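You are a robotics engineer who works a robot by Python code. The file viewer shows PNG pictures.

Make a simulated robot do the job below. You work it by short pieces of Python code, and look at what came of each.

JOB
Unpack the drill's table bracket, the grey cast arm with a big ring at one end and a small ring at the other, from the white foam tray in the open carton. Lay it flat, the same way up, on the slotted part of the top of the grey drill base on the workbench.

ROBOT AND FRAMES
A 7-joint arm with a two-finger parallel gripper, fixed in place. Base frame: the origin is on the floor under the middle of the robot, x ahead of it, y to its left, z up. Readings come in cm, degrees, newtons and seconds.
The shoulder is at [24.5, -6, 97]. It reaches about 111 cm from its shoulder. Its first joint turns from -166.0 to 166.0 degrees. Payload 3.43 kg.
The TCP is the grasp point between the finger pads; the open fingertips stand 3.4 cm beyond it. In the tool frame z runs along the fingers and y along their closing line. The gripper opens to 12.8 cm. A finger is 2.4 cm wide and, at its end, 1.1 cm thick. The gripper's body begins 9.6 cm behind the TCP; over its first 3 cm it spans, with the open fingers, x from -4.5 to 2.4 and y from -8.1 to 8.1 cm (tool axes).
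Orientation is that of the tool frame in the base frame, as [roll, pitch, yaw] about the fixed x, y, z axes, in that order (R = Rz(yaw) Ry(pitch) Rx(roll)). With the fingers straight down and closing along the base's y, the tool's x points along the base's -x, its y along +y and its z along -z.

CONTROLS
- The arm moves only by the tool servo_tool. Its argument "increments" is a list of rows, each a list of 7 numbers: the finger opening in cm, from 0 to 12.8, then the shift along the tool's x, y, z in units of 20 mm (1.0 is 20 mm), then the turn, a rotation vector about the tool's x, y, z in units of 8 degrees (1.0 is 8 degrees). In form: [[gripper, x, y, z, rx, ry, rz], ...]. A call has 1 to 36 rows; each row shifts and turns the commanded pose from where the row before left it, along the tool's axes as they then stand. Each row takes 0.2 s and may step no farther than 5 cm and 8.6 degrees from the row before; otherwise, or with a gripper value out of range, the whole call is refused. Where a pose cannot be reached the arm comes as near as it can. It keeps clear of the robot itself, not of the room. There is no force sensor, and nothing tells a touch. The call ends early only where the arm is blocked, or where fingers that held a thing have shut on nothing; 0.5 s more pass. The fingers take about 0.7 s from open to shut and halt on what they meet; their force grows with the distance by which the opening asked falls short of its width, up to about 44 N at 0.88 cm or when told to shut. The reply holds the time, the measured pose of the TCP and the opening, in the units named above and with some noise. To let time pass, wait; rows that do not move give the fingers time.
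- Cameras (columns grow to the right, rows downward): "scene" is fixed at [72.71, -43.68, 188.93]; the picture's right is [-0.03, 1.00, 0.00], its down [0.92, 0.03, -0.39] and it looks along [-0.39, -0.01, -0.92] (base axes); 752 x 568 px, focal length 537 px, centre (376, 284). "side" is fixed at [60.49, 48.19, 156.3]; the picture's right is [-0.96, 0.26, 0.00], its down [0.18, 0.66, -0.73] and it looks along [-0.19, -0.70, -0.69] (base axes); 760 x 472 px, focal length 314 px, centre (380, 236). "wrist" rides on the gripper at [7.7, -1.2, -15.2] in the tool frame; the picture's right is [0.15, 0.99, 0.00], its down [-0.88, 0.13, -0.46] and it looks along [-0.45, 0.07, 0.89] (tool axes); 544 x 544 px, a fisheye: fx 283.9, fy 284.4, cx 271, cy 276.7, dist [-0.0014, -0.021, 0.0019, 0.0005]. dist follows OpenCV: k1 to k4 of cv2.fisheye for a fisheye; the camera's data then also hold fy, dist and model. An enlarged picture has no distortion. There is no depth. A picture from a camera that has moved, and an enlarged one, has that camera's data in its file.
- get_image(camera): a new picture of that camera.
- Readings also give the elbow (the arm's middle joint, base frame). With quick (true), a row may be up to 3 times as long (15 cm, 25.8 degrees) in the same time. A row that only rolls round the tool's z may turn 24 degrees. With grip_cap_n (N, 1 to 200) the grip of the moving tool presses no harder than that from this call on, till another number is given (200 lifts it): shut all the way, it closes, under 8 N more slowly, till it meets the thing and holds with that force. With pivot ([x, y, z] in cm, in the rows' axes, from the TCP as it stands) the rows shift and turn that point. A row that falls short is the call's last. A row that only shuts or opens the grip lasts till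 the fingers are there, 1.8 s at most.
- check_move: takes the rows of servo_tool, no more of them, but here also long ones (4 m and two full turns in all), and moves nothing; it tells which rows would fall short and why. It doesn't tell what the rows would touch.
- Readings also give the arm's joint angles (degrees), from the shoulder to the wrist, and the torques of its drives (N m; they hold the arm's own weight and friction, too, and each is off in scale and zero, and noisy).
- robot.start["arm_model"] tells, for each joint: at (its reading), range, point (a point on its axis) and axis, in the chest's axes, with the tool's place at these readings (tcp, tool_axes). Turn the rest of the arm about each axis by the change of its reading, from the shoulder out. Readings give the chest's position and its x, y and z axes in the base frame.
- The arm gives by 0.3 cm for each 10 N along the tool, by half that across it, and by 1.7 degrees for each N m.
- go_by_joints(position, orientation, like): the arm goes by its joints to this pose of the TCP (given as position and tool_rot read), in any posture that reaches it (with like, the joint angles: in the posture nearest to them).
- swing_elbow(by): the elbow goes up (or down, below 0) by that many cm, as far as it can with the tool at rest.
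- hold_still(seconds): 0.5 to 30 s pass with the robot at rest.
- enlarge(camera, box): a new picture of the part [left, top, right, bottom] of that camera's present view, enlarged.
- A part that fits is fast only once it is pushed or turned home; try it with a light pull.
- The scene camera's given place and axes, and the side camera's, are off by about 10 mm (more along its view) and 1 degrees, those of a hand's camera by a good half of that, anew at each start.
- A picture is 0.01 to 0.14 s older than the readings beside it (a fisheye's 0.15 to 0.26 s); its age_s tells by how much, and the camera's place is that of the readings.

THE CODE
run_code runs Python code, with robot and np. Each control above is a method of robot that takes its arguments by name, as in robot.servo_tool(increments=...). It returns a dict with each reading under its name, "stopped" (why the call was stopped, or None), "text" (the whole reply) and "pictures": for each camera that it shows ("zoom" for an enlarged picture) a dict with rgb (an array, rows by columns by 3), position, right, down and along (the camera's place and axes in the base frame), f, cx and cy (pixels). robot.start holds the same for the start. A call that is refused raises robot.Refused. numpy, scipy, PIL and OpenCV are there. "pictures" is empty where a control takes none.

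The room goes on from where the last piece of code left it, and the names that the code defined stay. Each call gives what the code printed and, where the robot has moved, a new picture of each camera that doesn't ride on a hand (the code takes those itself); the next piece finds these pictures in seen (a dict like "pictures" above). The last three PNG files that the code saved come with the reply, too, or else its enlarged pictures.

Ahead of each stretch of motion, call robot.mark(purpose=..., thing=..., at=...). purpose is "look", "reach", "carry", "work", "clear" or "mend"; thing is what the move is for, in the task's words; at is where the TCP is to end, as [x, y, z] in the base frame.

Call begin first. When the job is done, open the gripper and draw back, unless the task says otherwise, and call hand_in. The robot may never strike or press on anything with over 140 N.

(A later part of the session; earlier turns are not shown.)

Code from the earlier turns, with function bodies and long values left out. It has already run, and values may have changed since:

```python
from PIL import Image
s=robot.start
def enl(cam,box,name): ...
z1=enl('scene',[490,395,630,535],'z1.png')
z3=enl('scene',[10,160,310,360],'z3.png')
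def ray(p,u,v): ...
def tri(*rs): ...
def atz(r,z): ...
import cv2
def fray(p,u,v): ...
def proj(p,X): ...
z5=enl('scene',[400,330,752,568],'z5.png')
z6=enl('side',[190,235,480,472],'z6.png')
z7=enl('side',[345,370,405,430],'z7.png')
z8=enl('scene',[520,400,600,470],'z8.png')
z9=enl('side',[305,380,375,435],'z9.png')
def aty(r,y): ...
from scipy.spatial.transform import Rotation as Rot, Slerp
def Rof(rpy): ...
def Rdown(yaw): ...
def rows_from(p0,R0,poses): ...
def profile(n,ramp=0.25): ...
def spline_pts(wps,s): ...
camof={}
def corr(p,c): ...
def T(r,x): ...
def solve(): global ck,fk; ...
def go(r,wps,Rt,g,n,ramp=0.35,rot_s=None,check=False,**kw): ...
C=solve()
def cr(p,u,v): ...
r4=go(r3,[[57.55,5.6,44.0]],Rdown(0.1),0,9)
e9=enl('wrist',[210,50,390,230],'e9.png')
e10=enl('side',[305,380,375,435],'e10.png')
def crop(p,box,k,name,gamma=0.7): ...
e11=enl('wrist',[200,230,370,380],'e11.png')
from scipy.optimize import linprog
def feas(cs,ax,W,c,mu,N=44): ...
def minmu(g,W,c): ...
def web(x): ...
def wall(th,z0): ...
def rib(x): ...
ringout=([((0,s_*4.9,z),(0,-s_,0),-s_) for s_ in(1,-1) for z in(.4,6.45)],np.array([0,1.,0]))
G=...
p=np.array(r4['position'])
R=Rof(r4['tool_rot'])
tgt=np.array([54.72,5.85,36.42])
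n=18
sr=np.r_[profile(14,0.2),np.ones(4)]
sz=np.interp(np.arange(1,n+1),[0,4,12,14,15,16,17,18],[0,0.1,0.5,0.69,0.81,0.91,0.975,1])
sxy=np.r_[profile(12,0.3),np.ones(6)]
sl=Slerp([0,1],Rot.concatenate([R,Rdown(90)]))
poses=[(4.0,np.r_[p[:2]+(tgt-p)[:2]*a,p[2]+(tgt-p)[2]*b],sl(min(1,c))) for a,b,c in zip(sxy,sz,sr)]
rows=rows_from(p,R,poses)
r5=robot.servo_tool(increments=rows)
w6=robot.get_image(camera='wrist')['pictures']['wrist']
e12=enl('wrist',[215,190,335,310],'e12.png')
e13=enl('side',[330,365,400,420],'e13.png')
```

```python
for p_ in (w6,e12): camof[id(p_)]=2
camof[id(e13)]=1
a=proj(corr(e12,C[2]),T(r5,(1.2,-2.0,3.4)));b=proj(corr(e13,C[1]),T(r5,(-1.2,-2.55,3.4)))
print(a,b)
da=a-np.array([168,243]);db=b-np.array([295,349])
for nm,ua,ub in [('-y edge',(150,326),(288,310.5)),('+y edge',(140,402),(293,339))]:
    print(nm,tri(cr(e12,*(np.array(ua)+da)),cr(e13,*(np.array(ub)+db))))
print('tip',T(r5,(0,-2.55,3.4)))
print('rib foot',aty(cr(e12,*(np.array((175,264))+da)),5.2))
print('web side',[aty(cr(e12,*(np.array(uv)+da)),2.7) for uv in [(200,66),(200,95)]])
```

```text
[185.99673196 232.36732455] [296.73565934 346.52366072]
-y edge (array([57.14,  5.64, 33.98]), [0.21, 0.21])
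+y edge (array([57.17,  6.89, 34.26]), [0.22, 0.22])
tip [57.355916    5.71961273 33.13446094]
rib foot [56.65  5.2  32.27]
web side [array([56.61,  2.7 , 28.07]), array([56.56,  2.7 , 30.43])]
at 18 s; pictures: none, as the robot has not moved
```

```python
def plane(p,a,b):
    o,d1=cr(p,*a);_,d2=cr(p,*b);n=np.cross(d1,d2);n/=np.linalg.norm(n);return n,n@o
def edge(pls,x):
    A=np.array([n[1:] for n,d in pls]);b=np.array([d-n[0]*x for n,d in pls]);s_=np.linalg.lstsq(A,b,rcond=None)[0];return s_.round(2),(A@s_-b).round(2)
camof[id(e11)]=2
m=[plane(e12,(5,305),(240,338)),plane(e13,(97,363),(338,297)),plane(e11,(227,2),(208,160))]
pl=[plane(e12,(10,380),(245,420)),plane(e13,(104,393),(342,325)),plane(e11,(268,2),(227,245))]
print(edge(m,57.2),edge(m[:2],57.2),edge([m[0],m[2]],57.2));print(edge(pl,57.2),edge(pl[:2],57.2),edge([pl[0],pl[2]],57.2))
from PIL import ImageDraw
def overlay(p,bx,by,bz,yaw,name,k=2,pitch=0):
    im=Image.fromarray(p['rgb']).resize((p['rgb'].shape[1]*k,p['rgb'].shape[0]*k),Image.LANCZOS);d=ImageDraw.Draw(im);q=corr(p,C[camof[id(p)]])
    Rb=Rot.from_euler('xyz',[0,pitch,yaw],degrees=True)
    for cx,z,rad in[(0,6.5,4.9),(0,6.5,3.7),(18.45,5,3.25),(18.45,5,2.0),(0,0,4.9),(18.45,0,3.25)]:
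        for a in np.arange(0,360,7.5):
            X=np.array([bx,by,bz])+Rb.apply([cx+rad*np.cos(np.radians(a)),rad*np.sin(np.radians(a)),z]);u,v=proj(q,X)*k
            d.ellipse([u-1.3,v-1.3,u+1.3,v+1.3],fill='red' if z else 'blue')
    im.save(name)
overlay(w6,50.3,5.78,28.45,0,'o1.png')
```

```text
(array([ 5.49, 34.15]), array([-0.27, -0.27, -0.51])) (array([ 5.78, 34.16]), array([0., 0.])) (array([ 4.89, 36.12]), array([-0.,  0.]))
(array([ 6.71, 34.41]), array([-0.31, -0.29, -0.55])) (array([ 7.03, 34.46]), array([-0., -0.])) (array([ 5.95, 36.48]), array([ 0., -0.]))
at 18 s; pictures: o1.png
```

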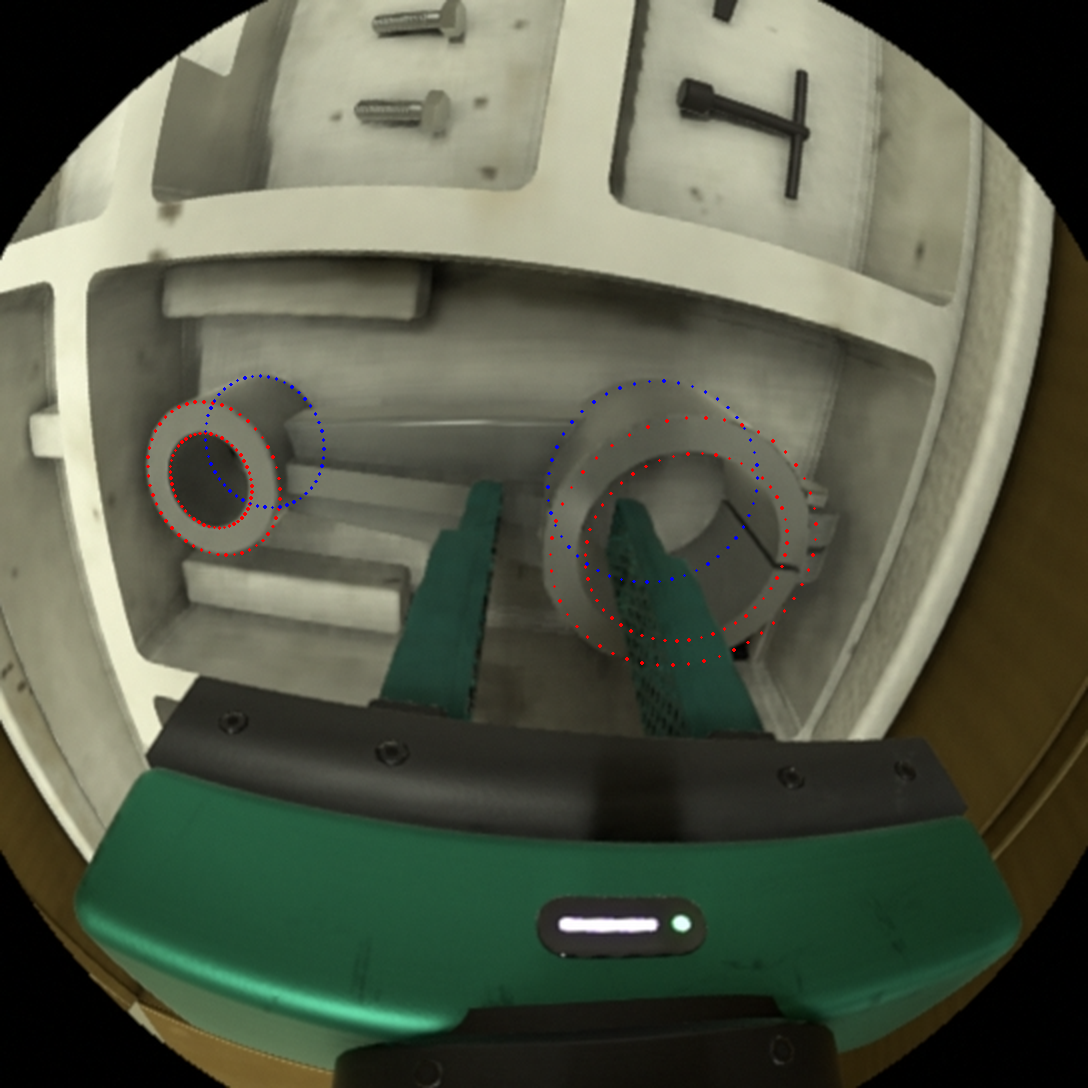

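```python
m[0]=plane(e12,(5,238),(250,275));pl[0]=plane(e12,(5,305),(240,338))
print(edge(m,57.2),edge(m[:2],57.2),edge([m[0],m[2]],57.2));print(edge(pl,57.2),edge(pl[:2],57.2),edge([pl[0],pl[2]],57.2))
print('slit top outer',tri(cr(w6,798/2,568/2),cr(e9,249,236),cr(e13,563,227)))
print('slit top inner',tri(cr(w6,775/2,564/2),cr(e9,244.5,277),cr(e13,536,233)))
print('slit bottom inner',tri(cr(w6,724/2,501/2),cr(e9,231,293),cr(e13,533,288)))
e14=enl('wrist',[260,180,430,350],'e14.png')
e15=enl('scene',[525,415,595,485],'e15.png')
```

```text
(array([ 5.19, 32.65]), array([-0.08, -0.07, -0.14])) (array([ 5.27, 32.66]), array([-0.,  0.])) (array([ 5.02, 33.28]), array([-0.,  0.]))
(array([ 6.41, 32.7 ]), array([-0.04, -0.03, -0.07])) (array([ 6.45, 32.72]), array([-0., -0.])) (array([ 6.3 , 33.03]), array([ 0., -0.]))
slit top outer (array([45.39,  5.8 , 34.53]), [0.27, 0.13, 0.15])
slit top inner (array([46.6 ,  5.78, 34.67]), [0.16, 0.03, 0.14])
slit bottom inner (array([46.69,  5.83, 28.4 ]), [0.22, 0.06, 0.16])
e14.png (544, 544, 3) {'position': array([55.95, -1.76, 51.87]), 'right': array([-0.9895, -0.1446, -0.0013]), 'down': array([-0.1294,  0.8816,  0.4538]), 'along': array([-0.0645,  0.4492, -0.8911]), 'f': 775.9, 'cx': 31.3, 'cy': 311.9, 'age_s': 0.203}
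e15.png (568, 752, 3) {'position': array([ 72.71, -43.68, 188.93]), 'right': array([-0.0303,  0.9995,  0.    ]), 'down': array([ 0.9211,  0.0279, -0.3883]), 'along': array([-0.3881, -0.0118, -0.9215]), 'f': 4355.0, 'cx': -1117.0, 'cy': -1063.0, 'age_s': 0.089}
at 18 s; pictures: e14.png, e15.png
```

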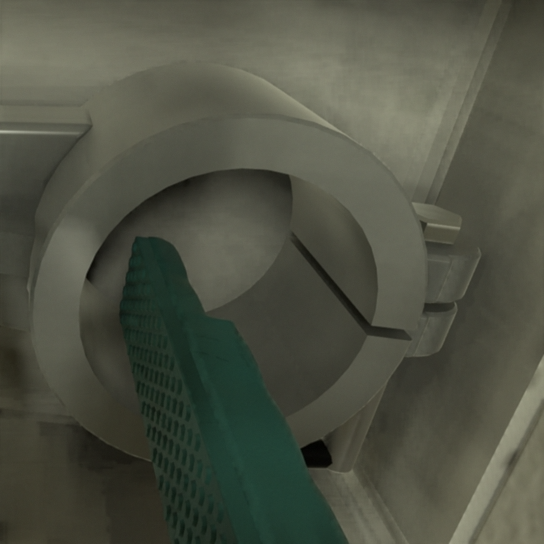

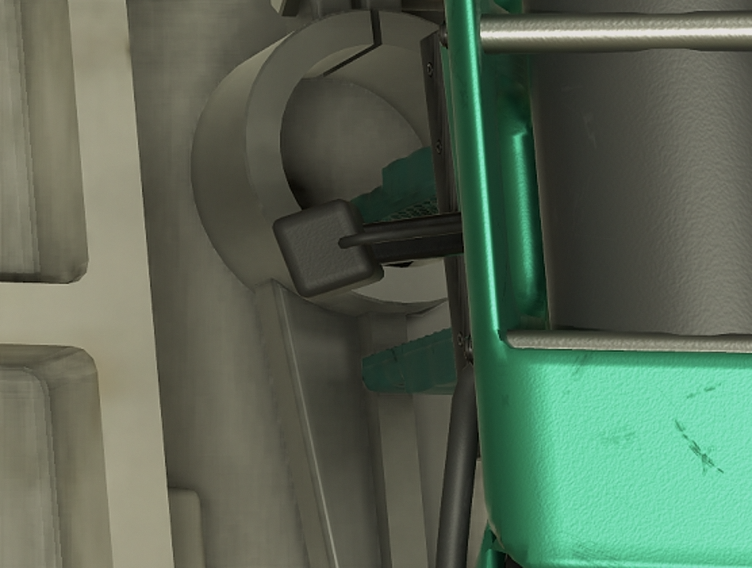

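```python
def rel(r,ds,g):
    R=Rof(r['tool_rot']);return [[float(g),*map(float,R.inv().apply(d)/2),0,0,0] for d in ds]
r6=robot.servo_tool(increments=rel(r5,[(0,0.08,-0.28)],4.0)+[[0,0,0,0,0,0,0]]);print(r6['text'],r6['stopped'])
w7=robot.get_image(camera='wrist')['pictures']['wrist']
Image.fromarray(w7['rgb']).resize((1088,1088),Image.LANCZOS).save('w7.png')
e16=enl('side',[305,355,405,430],'e16.png')
e17=enl('wrist',[260,180,430,350],'e17.png')
```

```text
time_s: 18.5
position: [54.72, 5.87, 36.34]
tool_rot: [-179.7, 0.0, -90.0]
width: 1.42
joint angles: [4.0, 87.0, 27.8, 125.1, 31.9, -28.6, -76.4]
joint torques: [1.56, -26.06, 6.25, 4.74, 0.11, -0.56, 0.19]
elbow: [70.07, -7.35, 95.83]
joints allow a turn about the tool's z of: [260.0, -100.0]
chest position: [25.67, 0.03, 96.57]
chest axes: [[0.9999, 0.0, -0.0136], [0.0, 1.0, 0.0], [0.0136, 0.0, 0.9999]] None
e16.png (472, 760, 3) {'position': array([ 60.49,  48.19, 156.3 ]), 'right': array([-0.9646,  0.2638,  0.    ]), 'down': array([ 0.1813,  0.6629, -0.7264]), 'along': array([-0.1916, -0.7007, -0.6872]), 'f': 1979.4, 'cx': 537.3, 'cy': -748.9, 'age_s': 0.093}
e17.png (544, 544, 3) {'position': array([55.82, -1.63, 51.75]), 'right': array([-0.9889, -0.1486, -0.0022]), 'down': array([-0.1332,  0.8799,  0.4563]), 'along': array([-0.0658,  0.4515, -0.8898]), 'f': 775.9, 'cx': 31.3, 'cy': 311.9, 'age_s': 0.205}
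at 19 s; pictures: scene, side, w7.png, e16.png, e17.png
```

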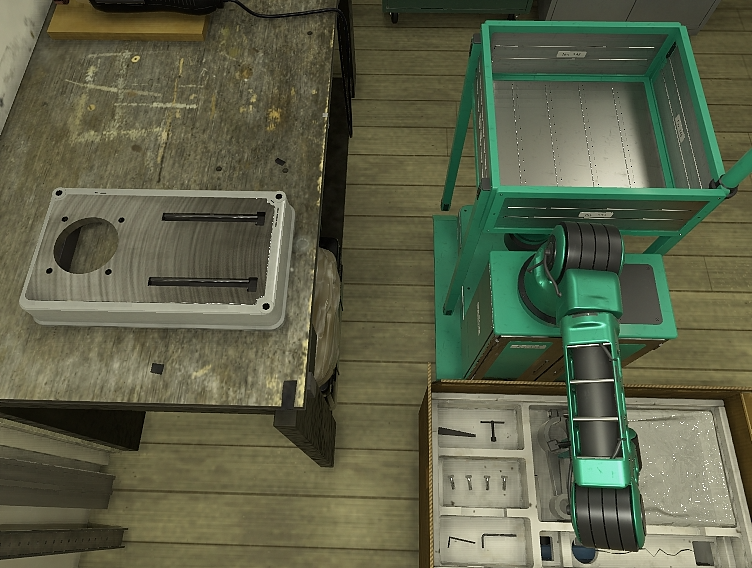

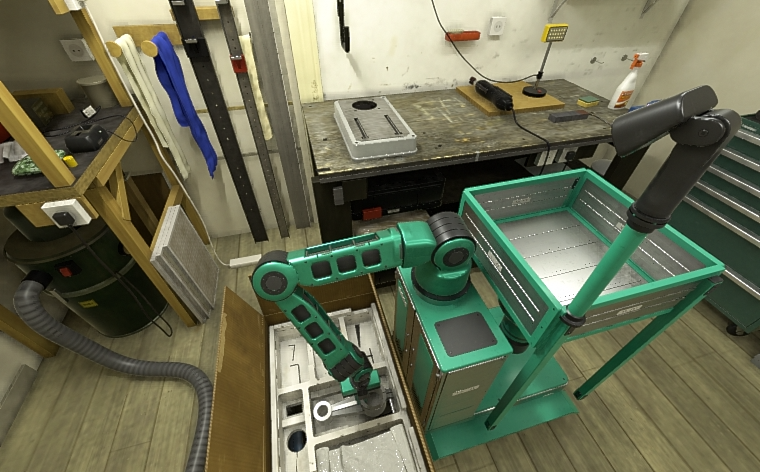

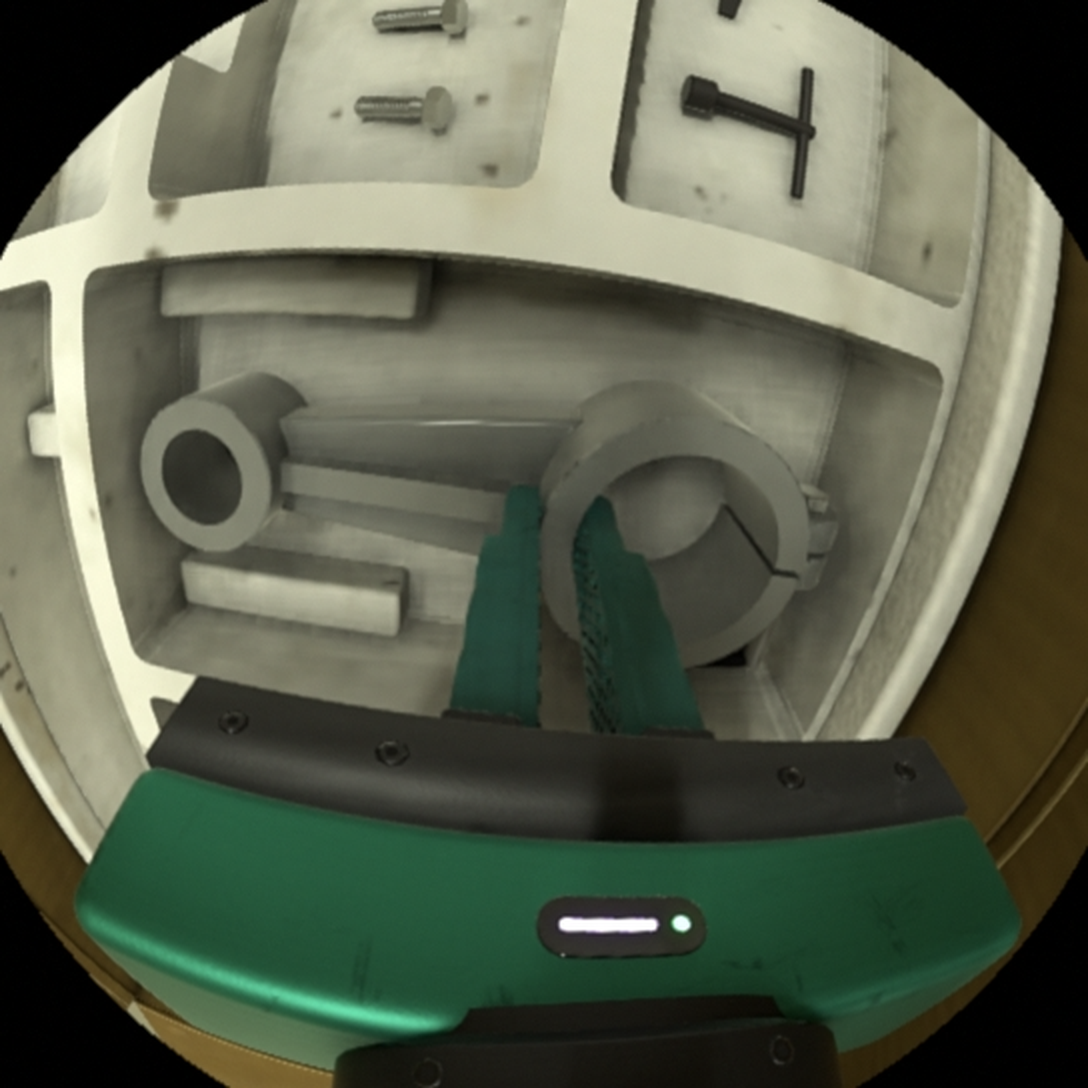

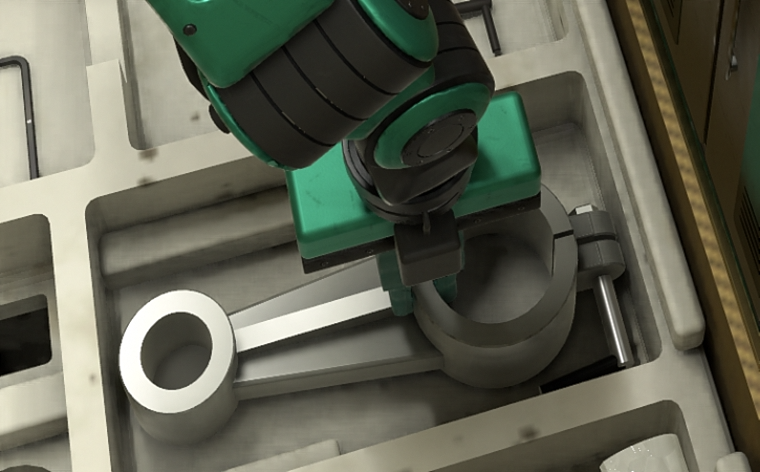

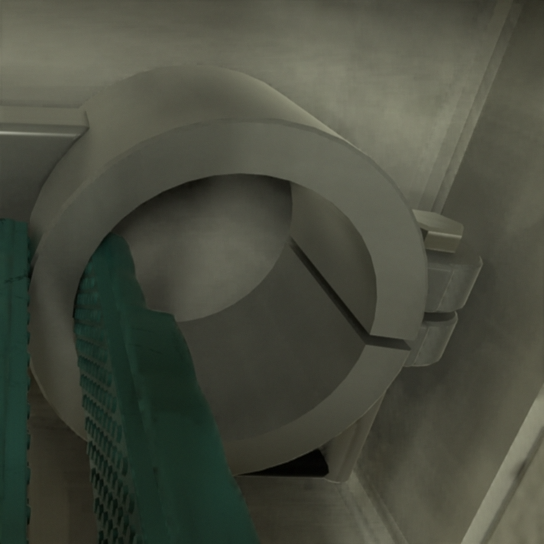

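```python
robot.mark(purpose='carry',thing="the drill's table bracket",at=[26.3,-77.5,105.7])
dz=[0.08,0.17,0.25,0.3,0.3,0.3,0.25,0.15]
r7=robot.servo_tool(increments=rel(r6,[(0.02,0,d) for d in dz],0));print(r7['text'],r7['stopped'])
w8=robot.get_image(camera='wrist')['pictures']['wrist']
Image.fromarray(w8['rgb']).resize((1088,1088),Image.LANCZOS).save('w8.png')
def diff(a,b,name):
    ga=cv2.cvtColor(a['rgb'],cv2.COLOR_RGB2GRAY);gb=cv2.cvtColor(b['rgb'],cv2.COLOR_RGB2GRAY)
    Image.fromarray(np.dstack([ga,gb,gb])[150:380,50:450]).resize((1200,690),Image.LANCZOS).save(name)
diff(w7,w8,'d1.png')
e18=enl('side',[305,355,405,430],'e18.png')
```

```text
time_s: 20.9
position: [54.81, 5.96, 38.07]
tool_rot: [179.9, -0.1, -90.1]
width: 1.42
joint angles: [4.9, 85.3, 29.5, 126.9, 33.7, -27.7, -75.4]
joint torques: [0.54, -31.38, 10.07, 10.04, 0.18, -0.53, 0.19]
elbow: [70.16, -8.03, 97.41]
joints allow a turn about the tool's z of: [250.0, -100.0]
chest position: [25.72, 0.04, 96.55]
chest axes: [[0.9999, 0.0, -0.0142], [0.0, 1.0, 0.0], [0.0142, 0.0, 0.9999]] None
e18.png (472, 760, 3) {'position': array([ 60.49,  48.19, 156.3 ]), 'right': array([-0.9646,  0.2638,  0.    ]), 'down': array([ 0.1813,  0.6629, -0.7264]), 'along': array([-0.1916, -0.7007, -0.6872]), 'f': 1979.4, 'cx': 537.3, 'cy': -748.9, 'age_s': 0.113}
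at 21 s; pictures: scene, side, w8.png, d1.png, e18.png
```

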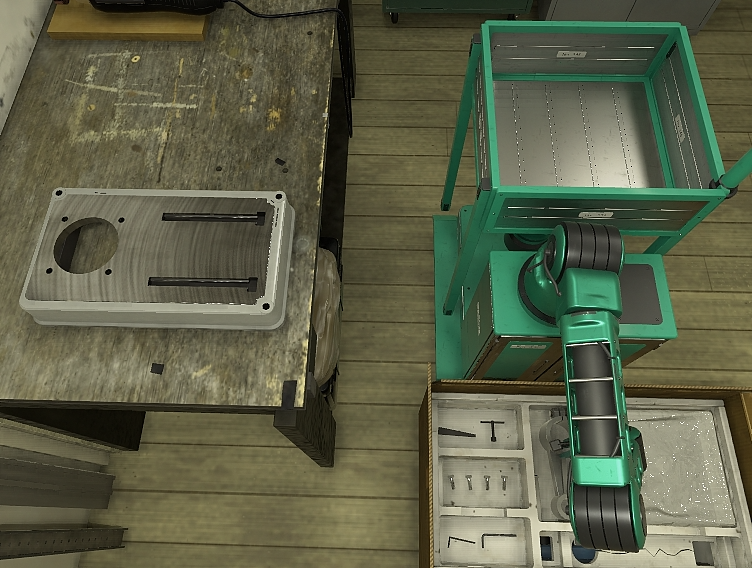

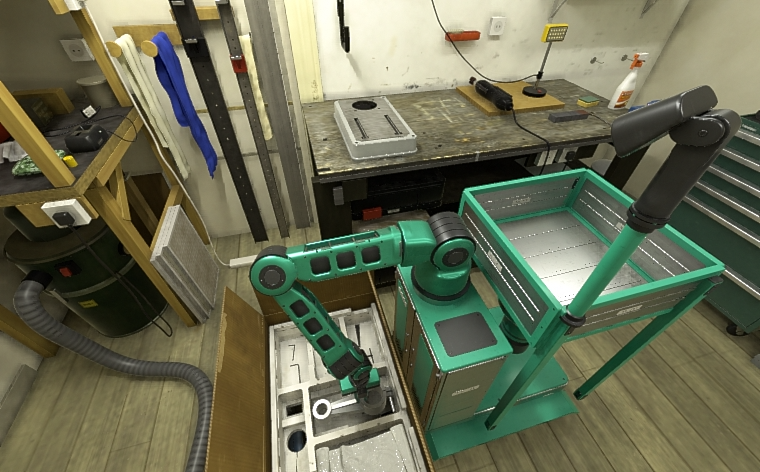

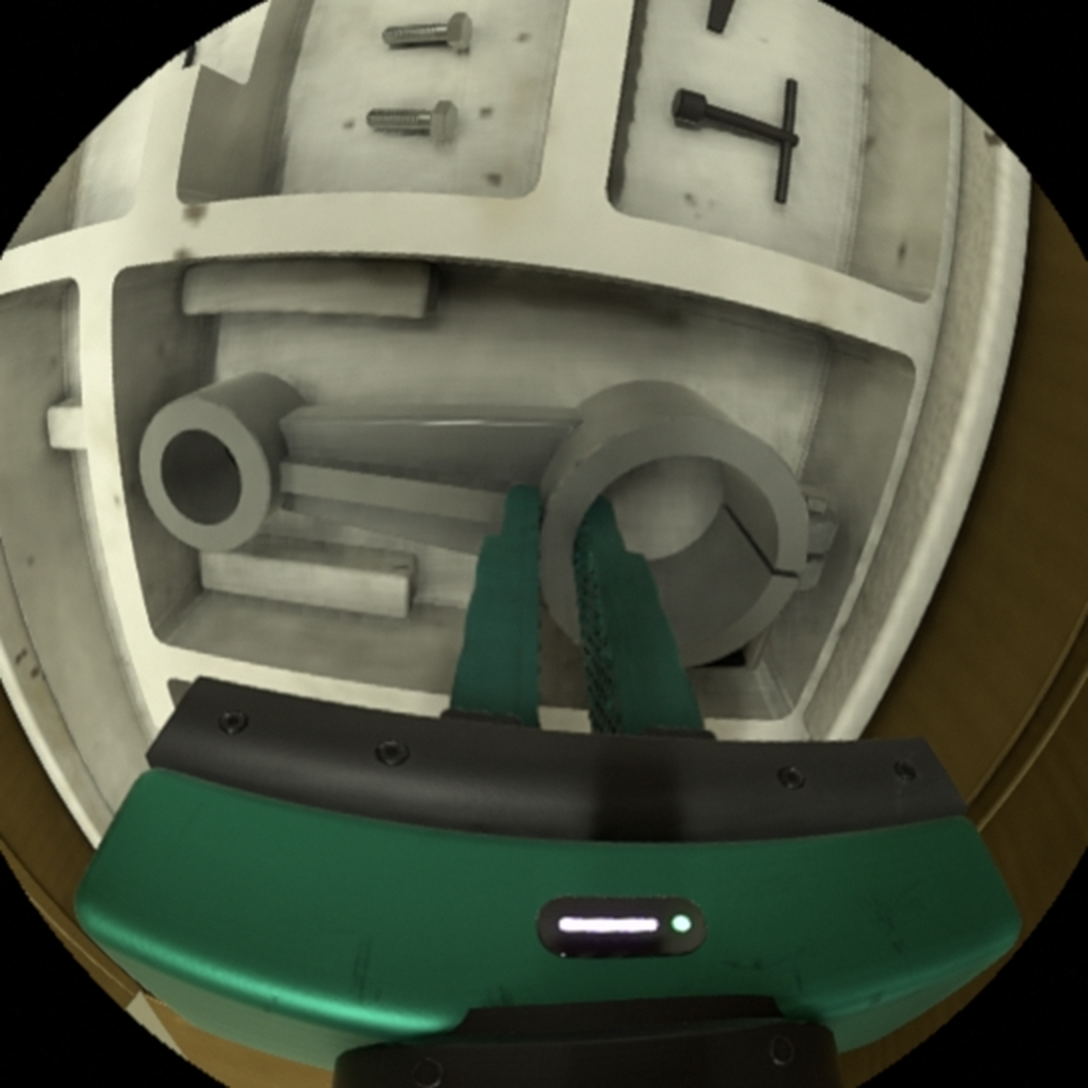

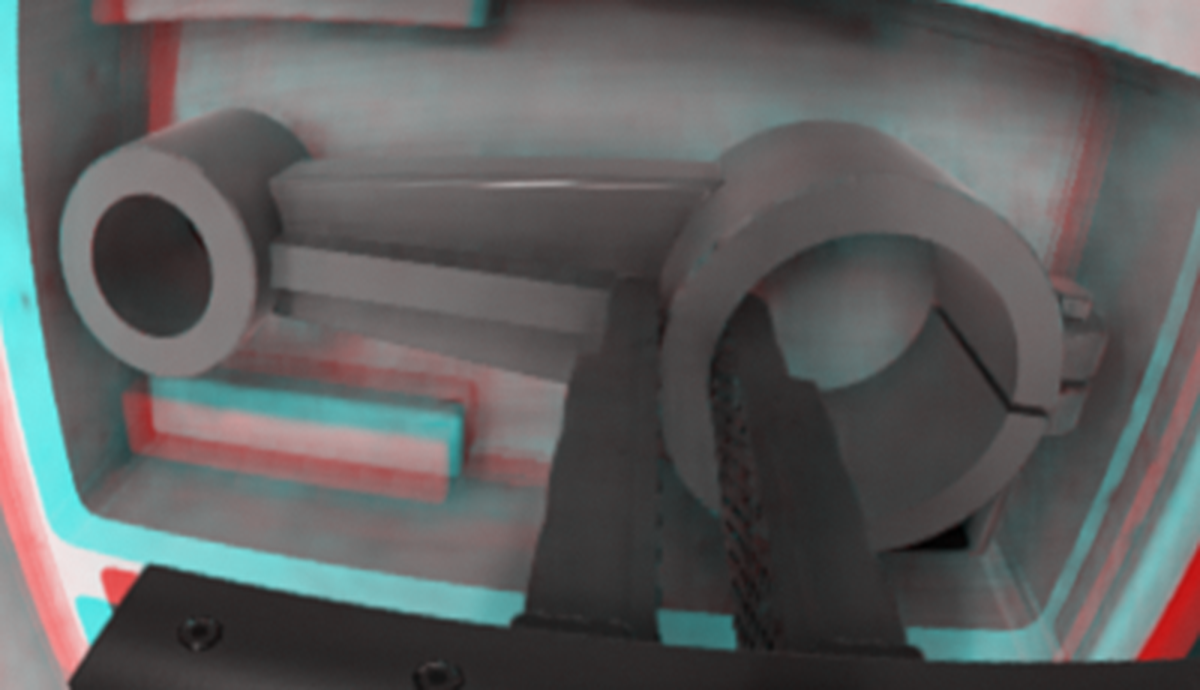

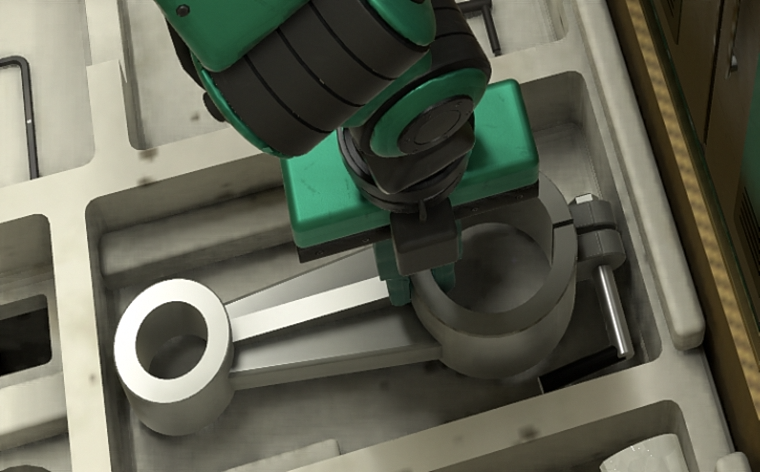

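```python
for p_ in (w7,w8,e14,e17): camof[id(p_)]=2
for p_ in (e16,e18): camof[id(p_)]=1
def edgey(pls,y):
    A=np.array([n[[0,2]] for n,d in pls]);b=np.array([d-n[1]*y for n,d in pls]);s_=np.linalg.lstsq(A,b,rcond=None)[0];return s_.round(2),(A@s_-b).round(2)
print('near wall top',edgey([plane(w8,(913/2,400/2),(822/2,680/2)),plane(z1,(265,40),(480,45)),plane(e18,(588,95),(660,345))],5.8))
print('far wall top',edgey([plane(w8,(113/2,300/2),(148/2,620/2)),plane(z1,(305,515),(535,522)),plane(e18,(87,220),(111,440))],5.8))
print('strip',atz(cr(w8,928/2,410/2),35.7),atz(cr(z1,350,31),35.7),atz(cr(e18,622,185),37.3))
print('small ring end',atz(cr(e18,113,349),35.15),atz(cr(w8,140/2,462/2),35.15),'lug end',atz(cr(e18,622,235),33.3),atz(cr(w8,838/2,520/2),33.8))
```

```text
near wall top (array([42.72, 36.46]), array([ 0., -0.,  0.]))
far wall top (array([72.98, 35.62]), array([-0.01, -0.03,  0.03]))
strip [41.65 -1.24 35.7 ] [41.81  4.2  35.7 ] [42.38  4.97 37.3 ]
small ring end [72.36  5.25 35.15] [72.18  5.08 35.15] lug end [42.64  6.28 33.3 ] [43.02  4.53 33.8 ]
at 21 s; pictures: none, as the robot has not moved
```

```python
dz=[0.12,0.3,0.5,0.65,0.75,0.8,0.85,0.9,0.95,1.0,1.1,1.1,1.0,0.65,0.25]
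dx=[0.1,0.1,0.05,0,0,0,0,0.02,0.05,0.15,0.25,0.3,0.28,0.18,0.07]
r8=robot.servo_tool(increments=rel(r7,[(a,0,b) for a,b in zip(dx,dz)],0));print(r8['text'],r8['stopped'])
w9=robot.get_image(camera='wrist')['pictures']['wrist']
Image.fromarray(w9['rgb']).resize((1088,1088),Image.LANCZOS).save('w9.png')
diff(w7,w9,'d2.png')
```

```text
time_s: 24.6
position: [56.38, 5.99, 48.95]
tool_rot: [-179.8, -0.1, -90.0]
width: 1.42
joint angles: [6.4, 70.8, 35.2, 136.6, 35.8, -20.4, -69.8]
joint torques: [0.34, -32.09, 10.47, 7.53, 0.47, -0.45, 0.25]
elbow: [68.66, -8.87, 109.02]
joints allow a turn about the tool's z of: [240.0, -100.0]
chest position: [25.73, 0.04, 96.55]
chest axes: [[0.9999, 0.0, -0.0143], [0.0, 1.0, 0.0], [0.0143, 0.0, 0.9999]] None
at 25 s; pictures: scene, side, w9.png, d2.png
```

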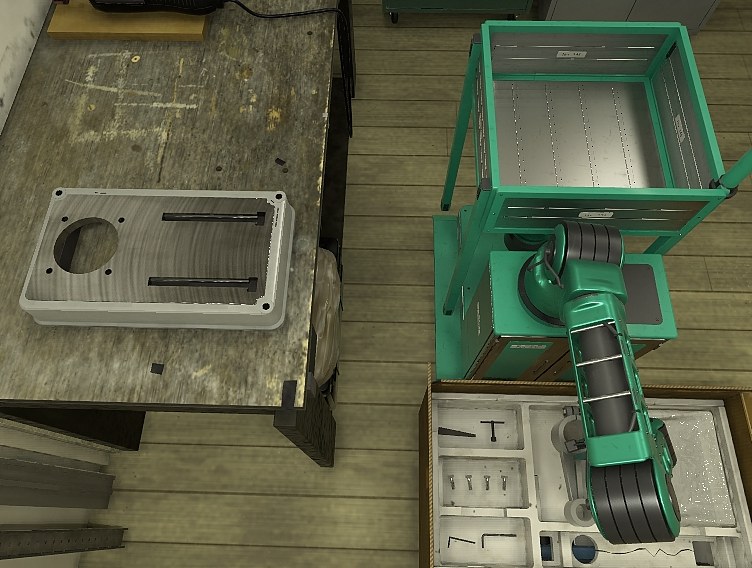

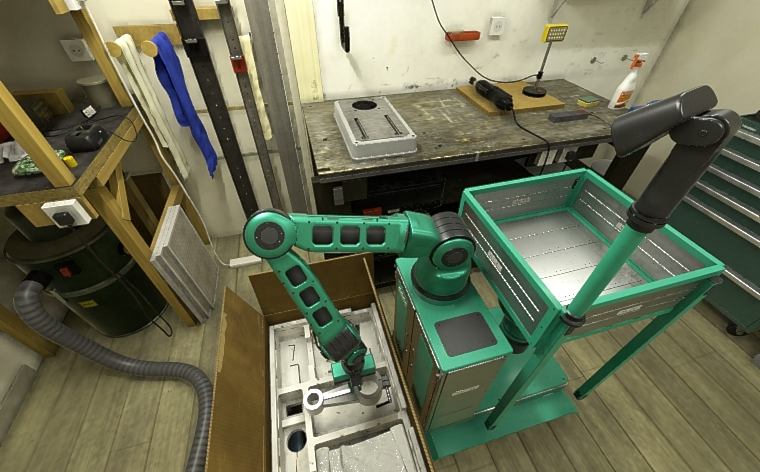

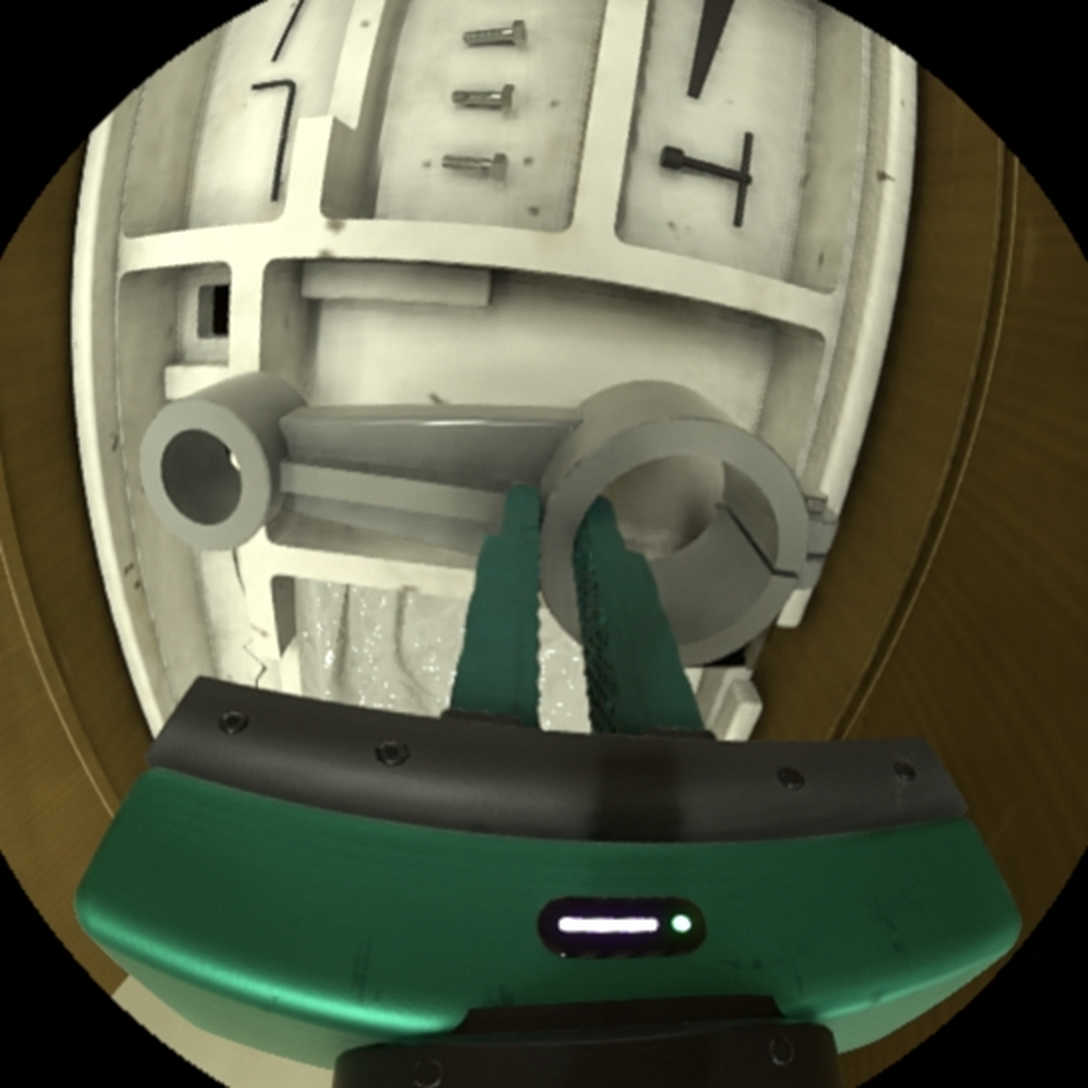

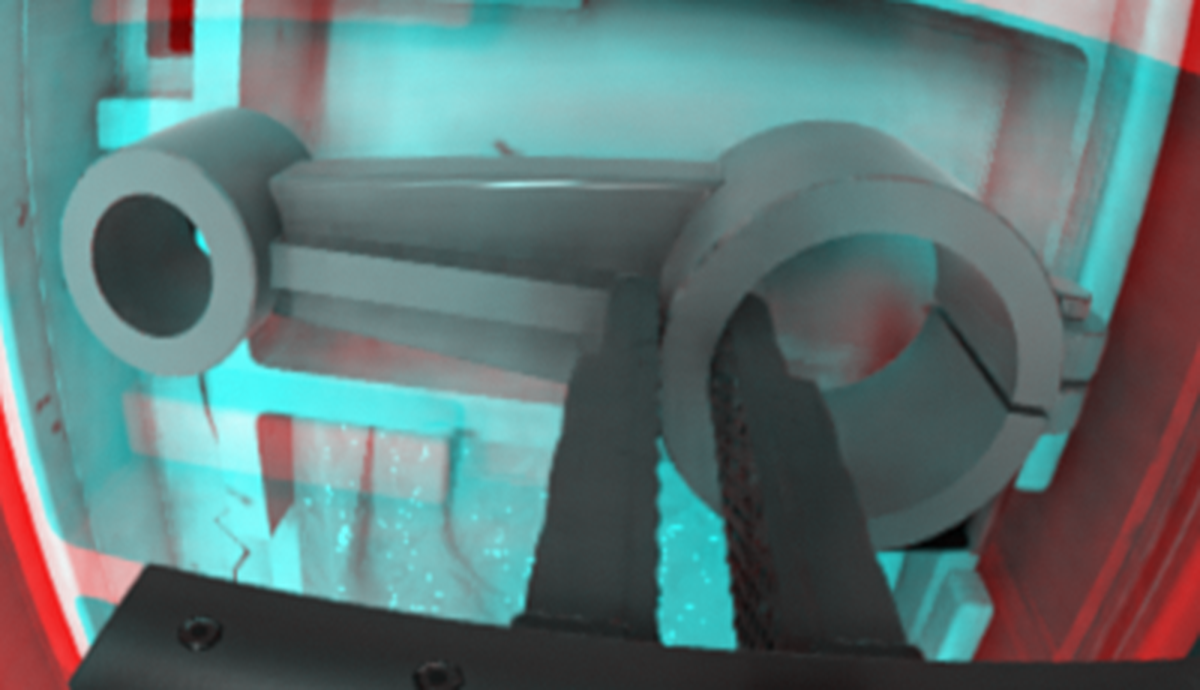

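```python
print('near flap',tri(cr(z5,72,170),cr(z6,438,47)),'end flap',tri(cr(z5,62,130),cr(z6,456,33)))
print('far flap',atz(cr(z6,162,102),66.5),atz(cr(z6,240,165),44))
sc=s['pictures']['scene'];sd_=s['pictures']['side'];camof[id(sc)]=0;camof[id(sd_)]=1
print('bench corner',tri(cr(sc,303,408),cr(sd_,315,174)))
print('plate',[atz(cr(z3,*uv),97.75) for uv in [(664,150),(637,376),(615,396),(645,129),(272,240),(40,382)]])
print('slots',[atz(cr(z3,*uv),97.75) for uv in [(382,175),(347,337),(640,181),(619,346)]])
p=np.array(r8['position'])
wps=[p,[61,4.3,60],[64.5,-2,75],[66,-14,90],[61.5,-39,107],[47,-62,114],[33,-73.5,112.8],[27.9,-76.05,108.3]]
u=np.linspace(0,1,401);Q,L=spline_pts(wps,u);print(L)
def yawof(u): 
    t=np.clip((u-0.1)/0.85,0,1);return 90-123*(0.5*t+0.5*(3*t*t-2*t**3))
for i in range(0,401,20):
    a=np.radians(yawof(u[i])-90);d=np.array([np.cos(a),np.sin(a),0])
    print(round(u[i],2),Q[i].round(1),round(yawof(u[i])),'lug',(Q[i]-12.1*d-[0,0,8]).round(1),'tip',(Q[i]+17.5*d-[0,0,8]).round(1))
ub=0.33
sA=profile(22,0.3)*ub;sB=ub+(1-ub)*profile(36,0.22)
posesA=[(0,q,Rdown(yawof(a))) for q,a in zip(spline_pts(wps,sA)[0],sA)]
posesB=[(0,q,Rdown(yawof(a))) for q,a in zip(spline_pts(wps,sB)[0],sB)]
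print(robot.check_move(increments=rows_from(p,Rof(r8['tool_rot']),(posesA+posesB)[1::2]))['text'])
```

```text
near flap (array([ 43.87, -32.57,  66.58]), [0.1, 0.1]) end flap (array([ 39.92, -33.75,  68.26]), [0.08, 0.08])
far flap [ 94.4  -32.55  66.5 ] [ 86.33 -31.55  44.  ]
bench corner (array([ 55.75, -58.63,  90.83]), [0.57, 0.57])
plate [array([ 16.81, -66.61,  97.75]), array([ 36.22, -66.57,  97.75]), array([ 37.84, -68.01,  97.75]), array([ 14.89, -68.34,  97.75]), array([ 25.61, -96.22,  97.75]), array([  37.84, -110.89,   97.75])]
slots [array([ 19.62, -88.74,  97.75]), array([ 33.63, -88.74,  97.75]), array([ 19.68, -68.21,  97.75]), array([ 33.85, -68.19,  97.75])]
133.17101449815308
0.0 [56.4  6.  49. ] 90 lug [44.3  6.  41. ] tip [73.9  6.  41. ]
0.05 [59.1  5.3 55. ] 90 lug [47.   5.3 47. ] tip [76.6  5.3 47. ]
0.1 [61.4  4.  61.1] 90 lug [49.3  4.  53.1] tip [78.9  4.  53.1]
0.15 [63.   1.9 67.2] 86 lug [51.   2.8 59.2] tip [80.5  0.6 59.2]
0.2 [64.2 -0.9 73.1] 80 lug [52.3  1.1 65.1] tip [81.4 -3.8 65.1]
0.25 [65.1 -4.4 78.7] 74 lug [53.4 -1.1 70.7] tip [81.9 -9.2 70.7]
0.3 [65.7 -8.4 84. ] 67 lug [54.5 -3.7 76. ] tip [ 81.8 -15.3  76. ]
0.35 [ 66.  -12.9  88.9] 59 lug [55.6 -6.7 80.9] tip [ 81.  -21.9  80.9]
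0.4 [ 65.9 -17.8  93.4] 51 lug [ 56.6 -10.1  85.4] tip [ 79.5 -28.9  85.4]
0.45 [ 65.5 -23.   97.6] 42 lug [ 57.4 -14.   89.6] tip [ 77.2 -36.   89.6]
0.5 [ 64.6 -28.4 101.3] 33 lug [ 58.  -18.3  93.3] tip [ 74.1 -43.1  93.3]
0.55 [ 63.2 -34.  104.6] 24 lug [ 58.2 -23.   96.6] tip [ 70.3 -50.   96.6]
0.6 [ 61.2 -39.8 107.3] 15 lug [ 58.1 -28.1  99.3] tip [ 65.7 -56.7  99.3]
0.65 [ 58.7 -45.5 109.6] 6 lug [ 57.3 -33.4 101.6] tip [ 60.6 -62.9 101.6]
0.7 [ 55.5 -51.1 111.4] -2 lug [ 55.9 -39.  103.4] tip [ 54.9 -68.5 103.4]
0.75 [ 51.8 -56.4 112.8] -10 lug [ 53.9 -44.5 104.8] tip [ 48.8 -73.6 104.8]
0.8 [ 47.6 -61.4 113.9] -17 lug [ 51.1 -49.8 105.9] tip [ 42.4 -78.1 105.9]
0.85 [ 42.9 -66.1 114.7] -23 lug [ 47.7 -55.  106.7] tip [ 35.9 -82.1 106.7]
0.9 [ 37.8 -70.3 114.6] -29 lug [ 43.6 -59.7 106.6] tip [ 29.3 -85.6 106.6]
0.95 [ 32.5 -73.8 112.5] -33 lug [ 39.1 -63.6 104.5] tip [ 23.  -88.4 104.5]
1.0 [ 27.9 -76.  108.3] -33 lug [ 34.5 -65.9 100.3] tip [ 18.4 -90.7 100.3]
every row is in reach
at 25 s; pictures: scene, side
```

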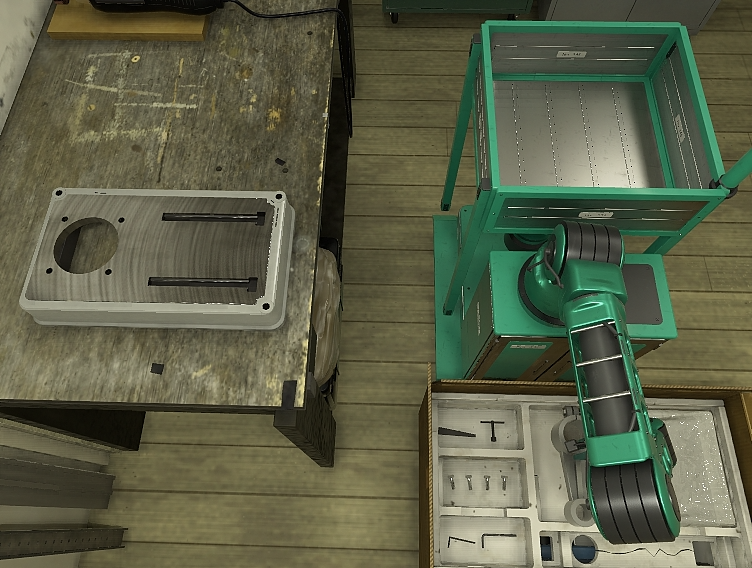

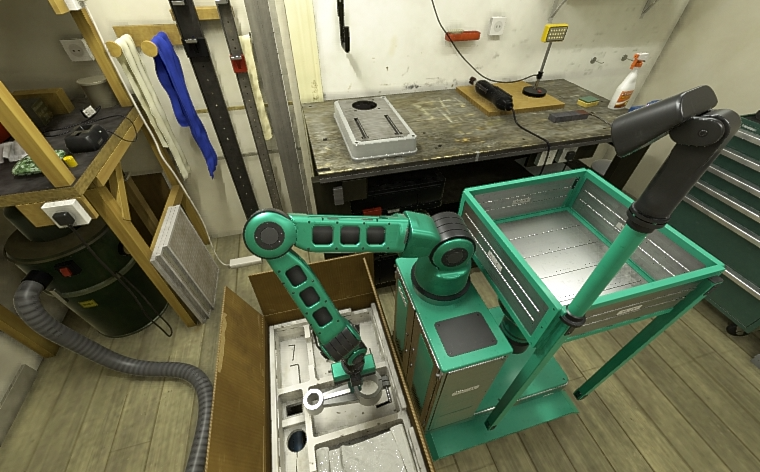

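```python
robot.mark(purpose='carry',thing="the drill's table bracket",at=[27.9,-76.05,105.7])
r9=robot.servo_tool(increments=rows_from(p,Rdown(90),posesA));print(r9['text'],r9['stopped'],posesA[-1][1],posesA[-1][2].as_euler('xyz',degrees=True))
w10=robot.get_image(camera='wrist')['pictures']['wrist']
Image.fromarray(w10['rgb']).resize((1088,1088),Image.LANCZOS).save('w10.png')
diff(w7,w10,'d3.png')
```

```text
time_s: 29.7
position: [65.92, -11.05, 86.81]
tool_rot: [179.8, 0.0, -117.7]
width: 1.42
joint angles: [48.1, 12.5, 47.8, 131.3, 11.8, 39.1, -70.9]
joint torques: [1.33, -20.48, 4.29, -11.98, 0.41, -0.39, 0.18]
elbow: [35.15, -13.18, 141.02]
joints allow a turn about the tool's z of: [240.0, -100.0]
chest position: [25.73, 0.03, 96.55]
chest axes: [[0.9999, 0.0, -0.0143], [0.0, 1.0, 0.0001], [0.0143, -0.0001, 0.9999]] None [ 65.89836788 -11.0398507   86.98830674] [ 180.            0.         -117.71302911]
at 30 s; pictures: scene, side, w10.png, d3.png
```

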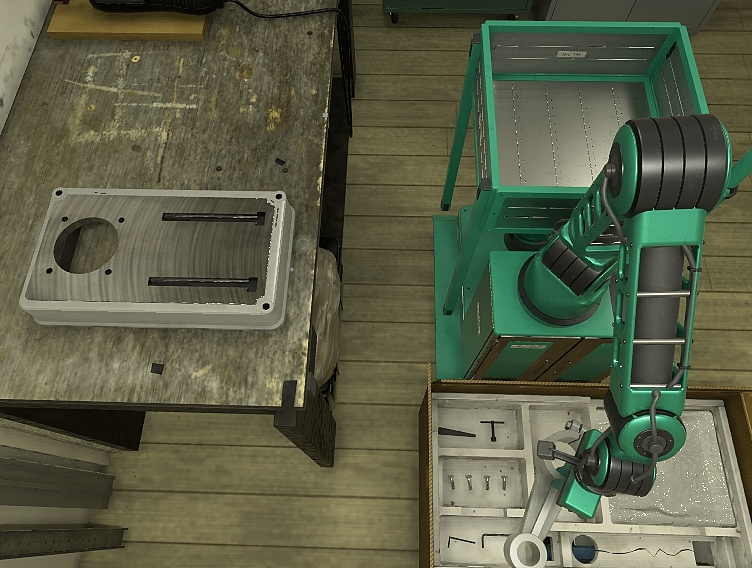

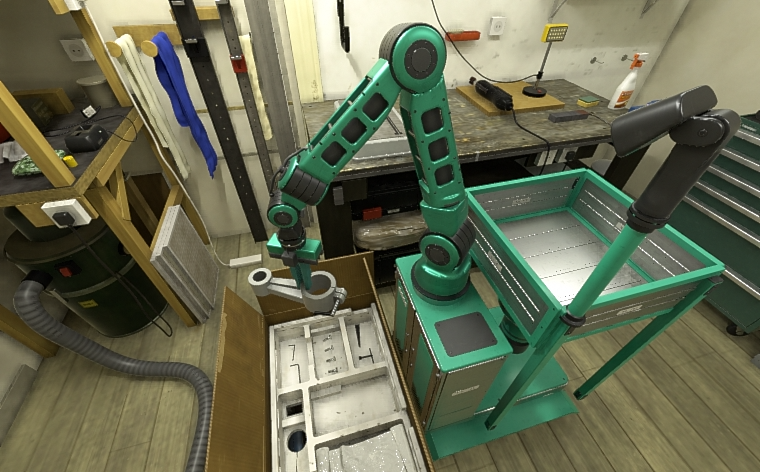

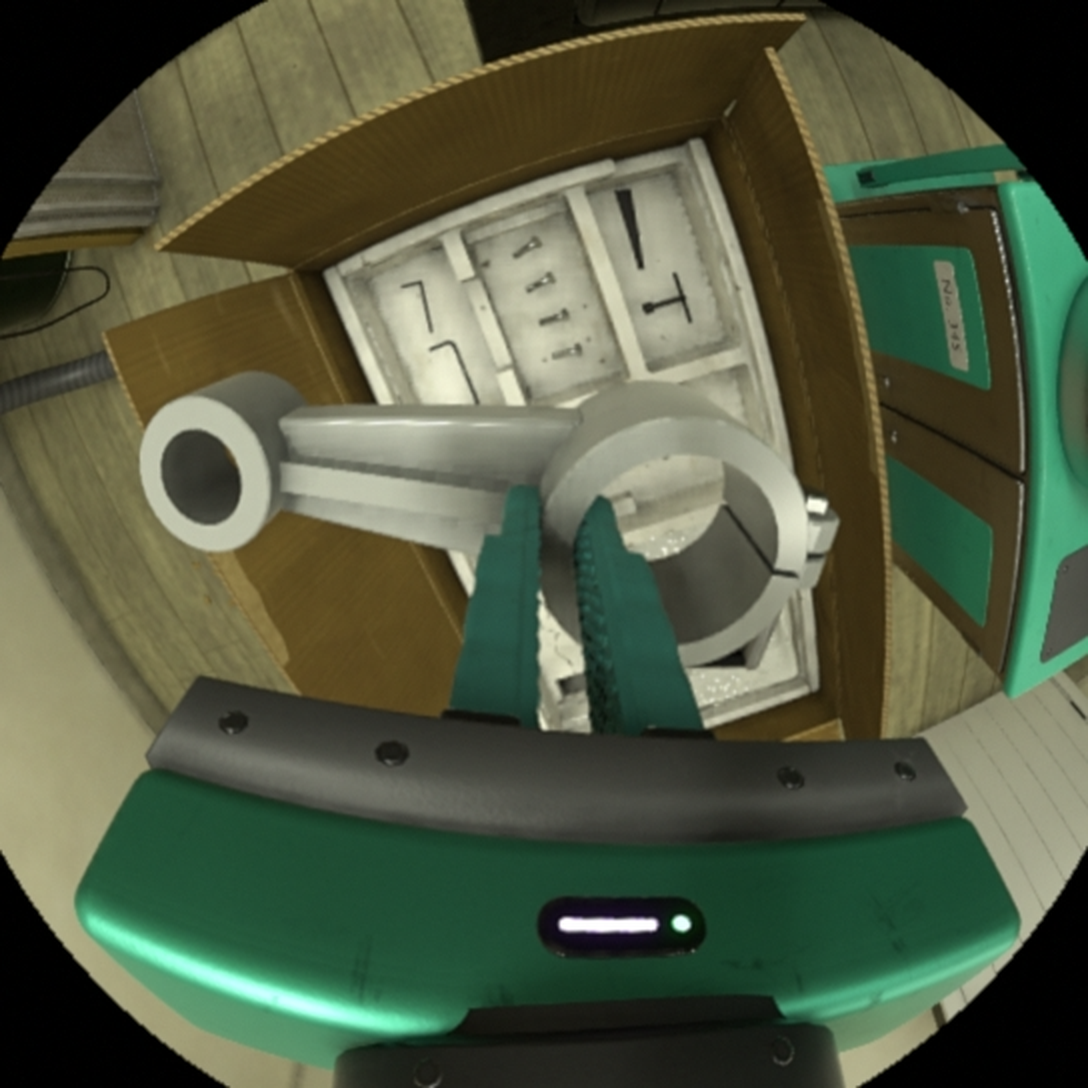

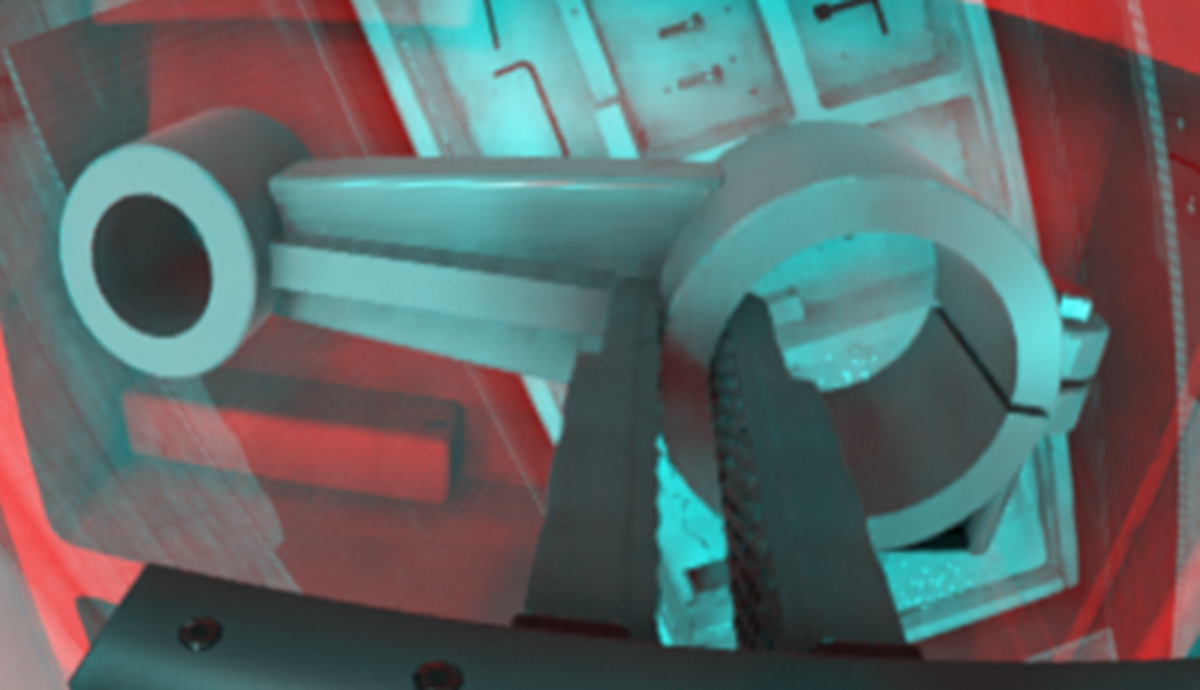

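```python
rows=rows_from(posesA[-1][1],posesA[-1][2],posesB)
ck_=robot.check_move(increments=rows)['text'];print(ck_)
if 'every row is in reach' in ck_:
    r10=robot.servo_tool(increments=rows);print(r10['text'],r10['stopped'])
    w11=robot.get_image(camera='wrist')['pictures']['wrist']
    Image.fromarray(w11['rgb']).resize((1088,1088),Image.LANCZOS).save('w11.png')
    f1=enl('scene',[110,160,330,340],'f1.png')
    f2=enl('side',[320,85,430,165],'f2.png')
```

```text
every row is in reach
time_s: 37.2
position: [27.74, -76.28, 108.26]
tool_rot: [179.4, 0.4, 146.9]
width: 1.42
joint angles: [88.3, 36.3, 4.0, 56.0, 23.2, 87.7, -75.1]
joint torques: [1.38, -45.23, 1.61, -17.24, 0.16, -0.35, 0.21]
elbow: [25.83, -36.28, 131.09]
joints allow a turn about the tool's z of: [110.0, -190.0]
chest position: [25.69, -0.02, 96.56]
chest axes: [[0.9999, 0.0, -0.0138], [0.0, 1.0, 0.0007], [0.0138, -0.0007, 0.9999]] None
f1.png (568, 752, 3) {'position': array([ 72.71, -43.68, 188.93]), 'right': array([-0.0303,  0.9995,  0.    ]), 'down': array([ 0.9211,  0.0279, -0.3883]), 'along': array([-0.3881, -0.0118, -0.9215]), 'f': 1693.6, 'cx': 868.3, 'cy': 391.3, 'age_s': 0.116}
f2.png (472, 760, 3) {'position': array([ 60.49,  48.19, 156.3 ]), 'right': array([-0.9646,  0.2638,  0.    ]), 'down': array([ 0.1813,  0.6629, -0.7264]), 'along': array([-0.1916, -0.7007, -0.6872]), 'f': 1855.7, 'cx': 409.5, 'cy': 890.9, 'age_s': 0.085}
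at 37 s; pictures: scene, side, w11.png, f1.png, f2.png
```

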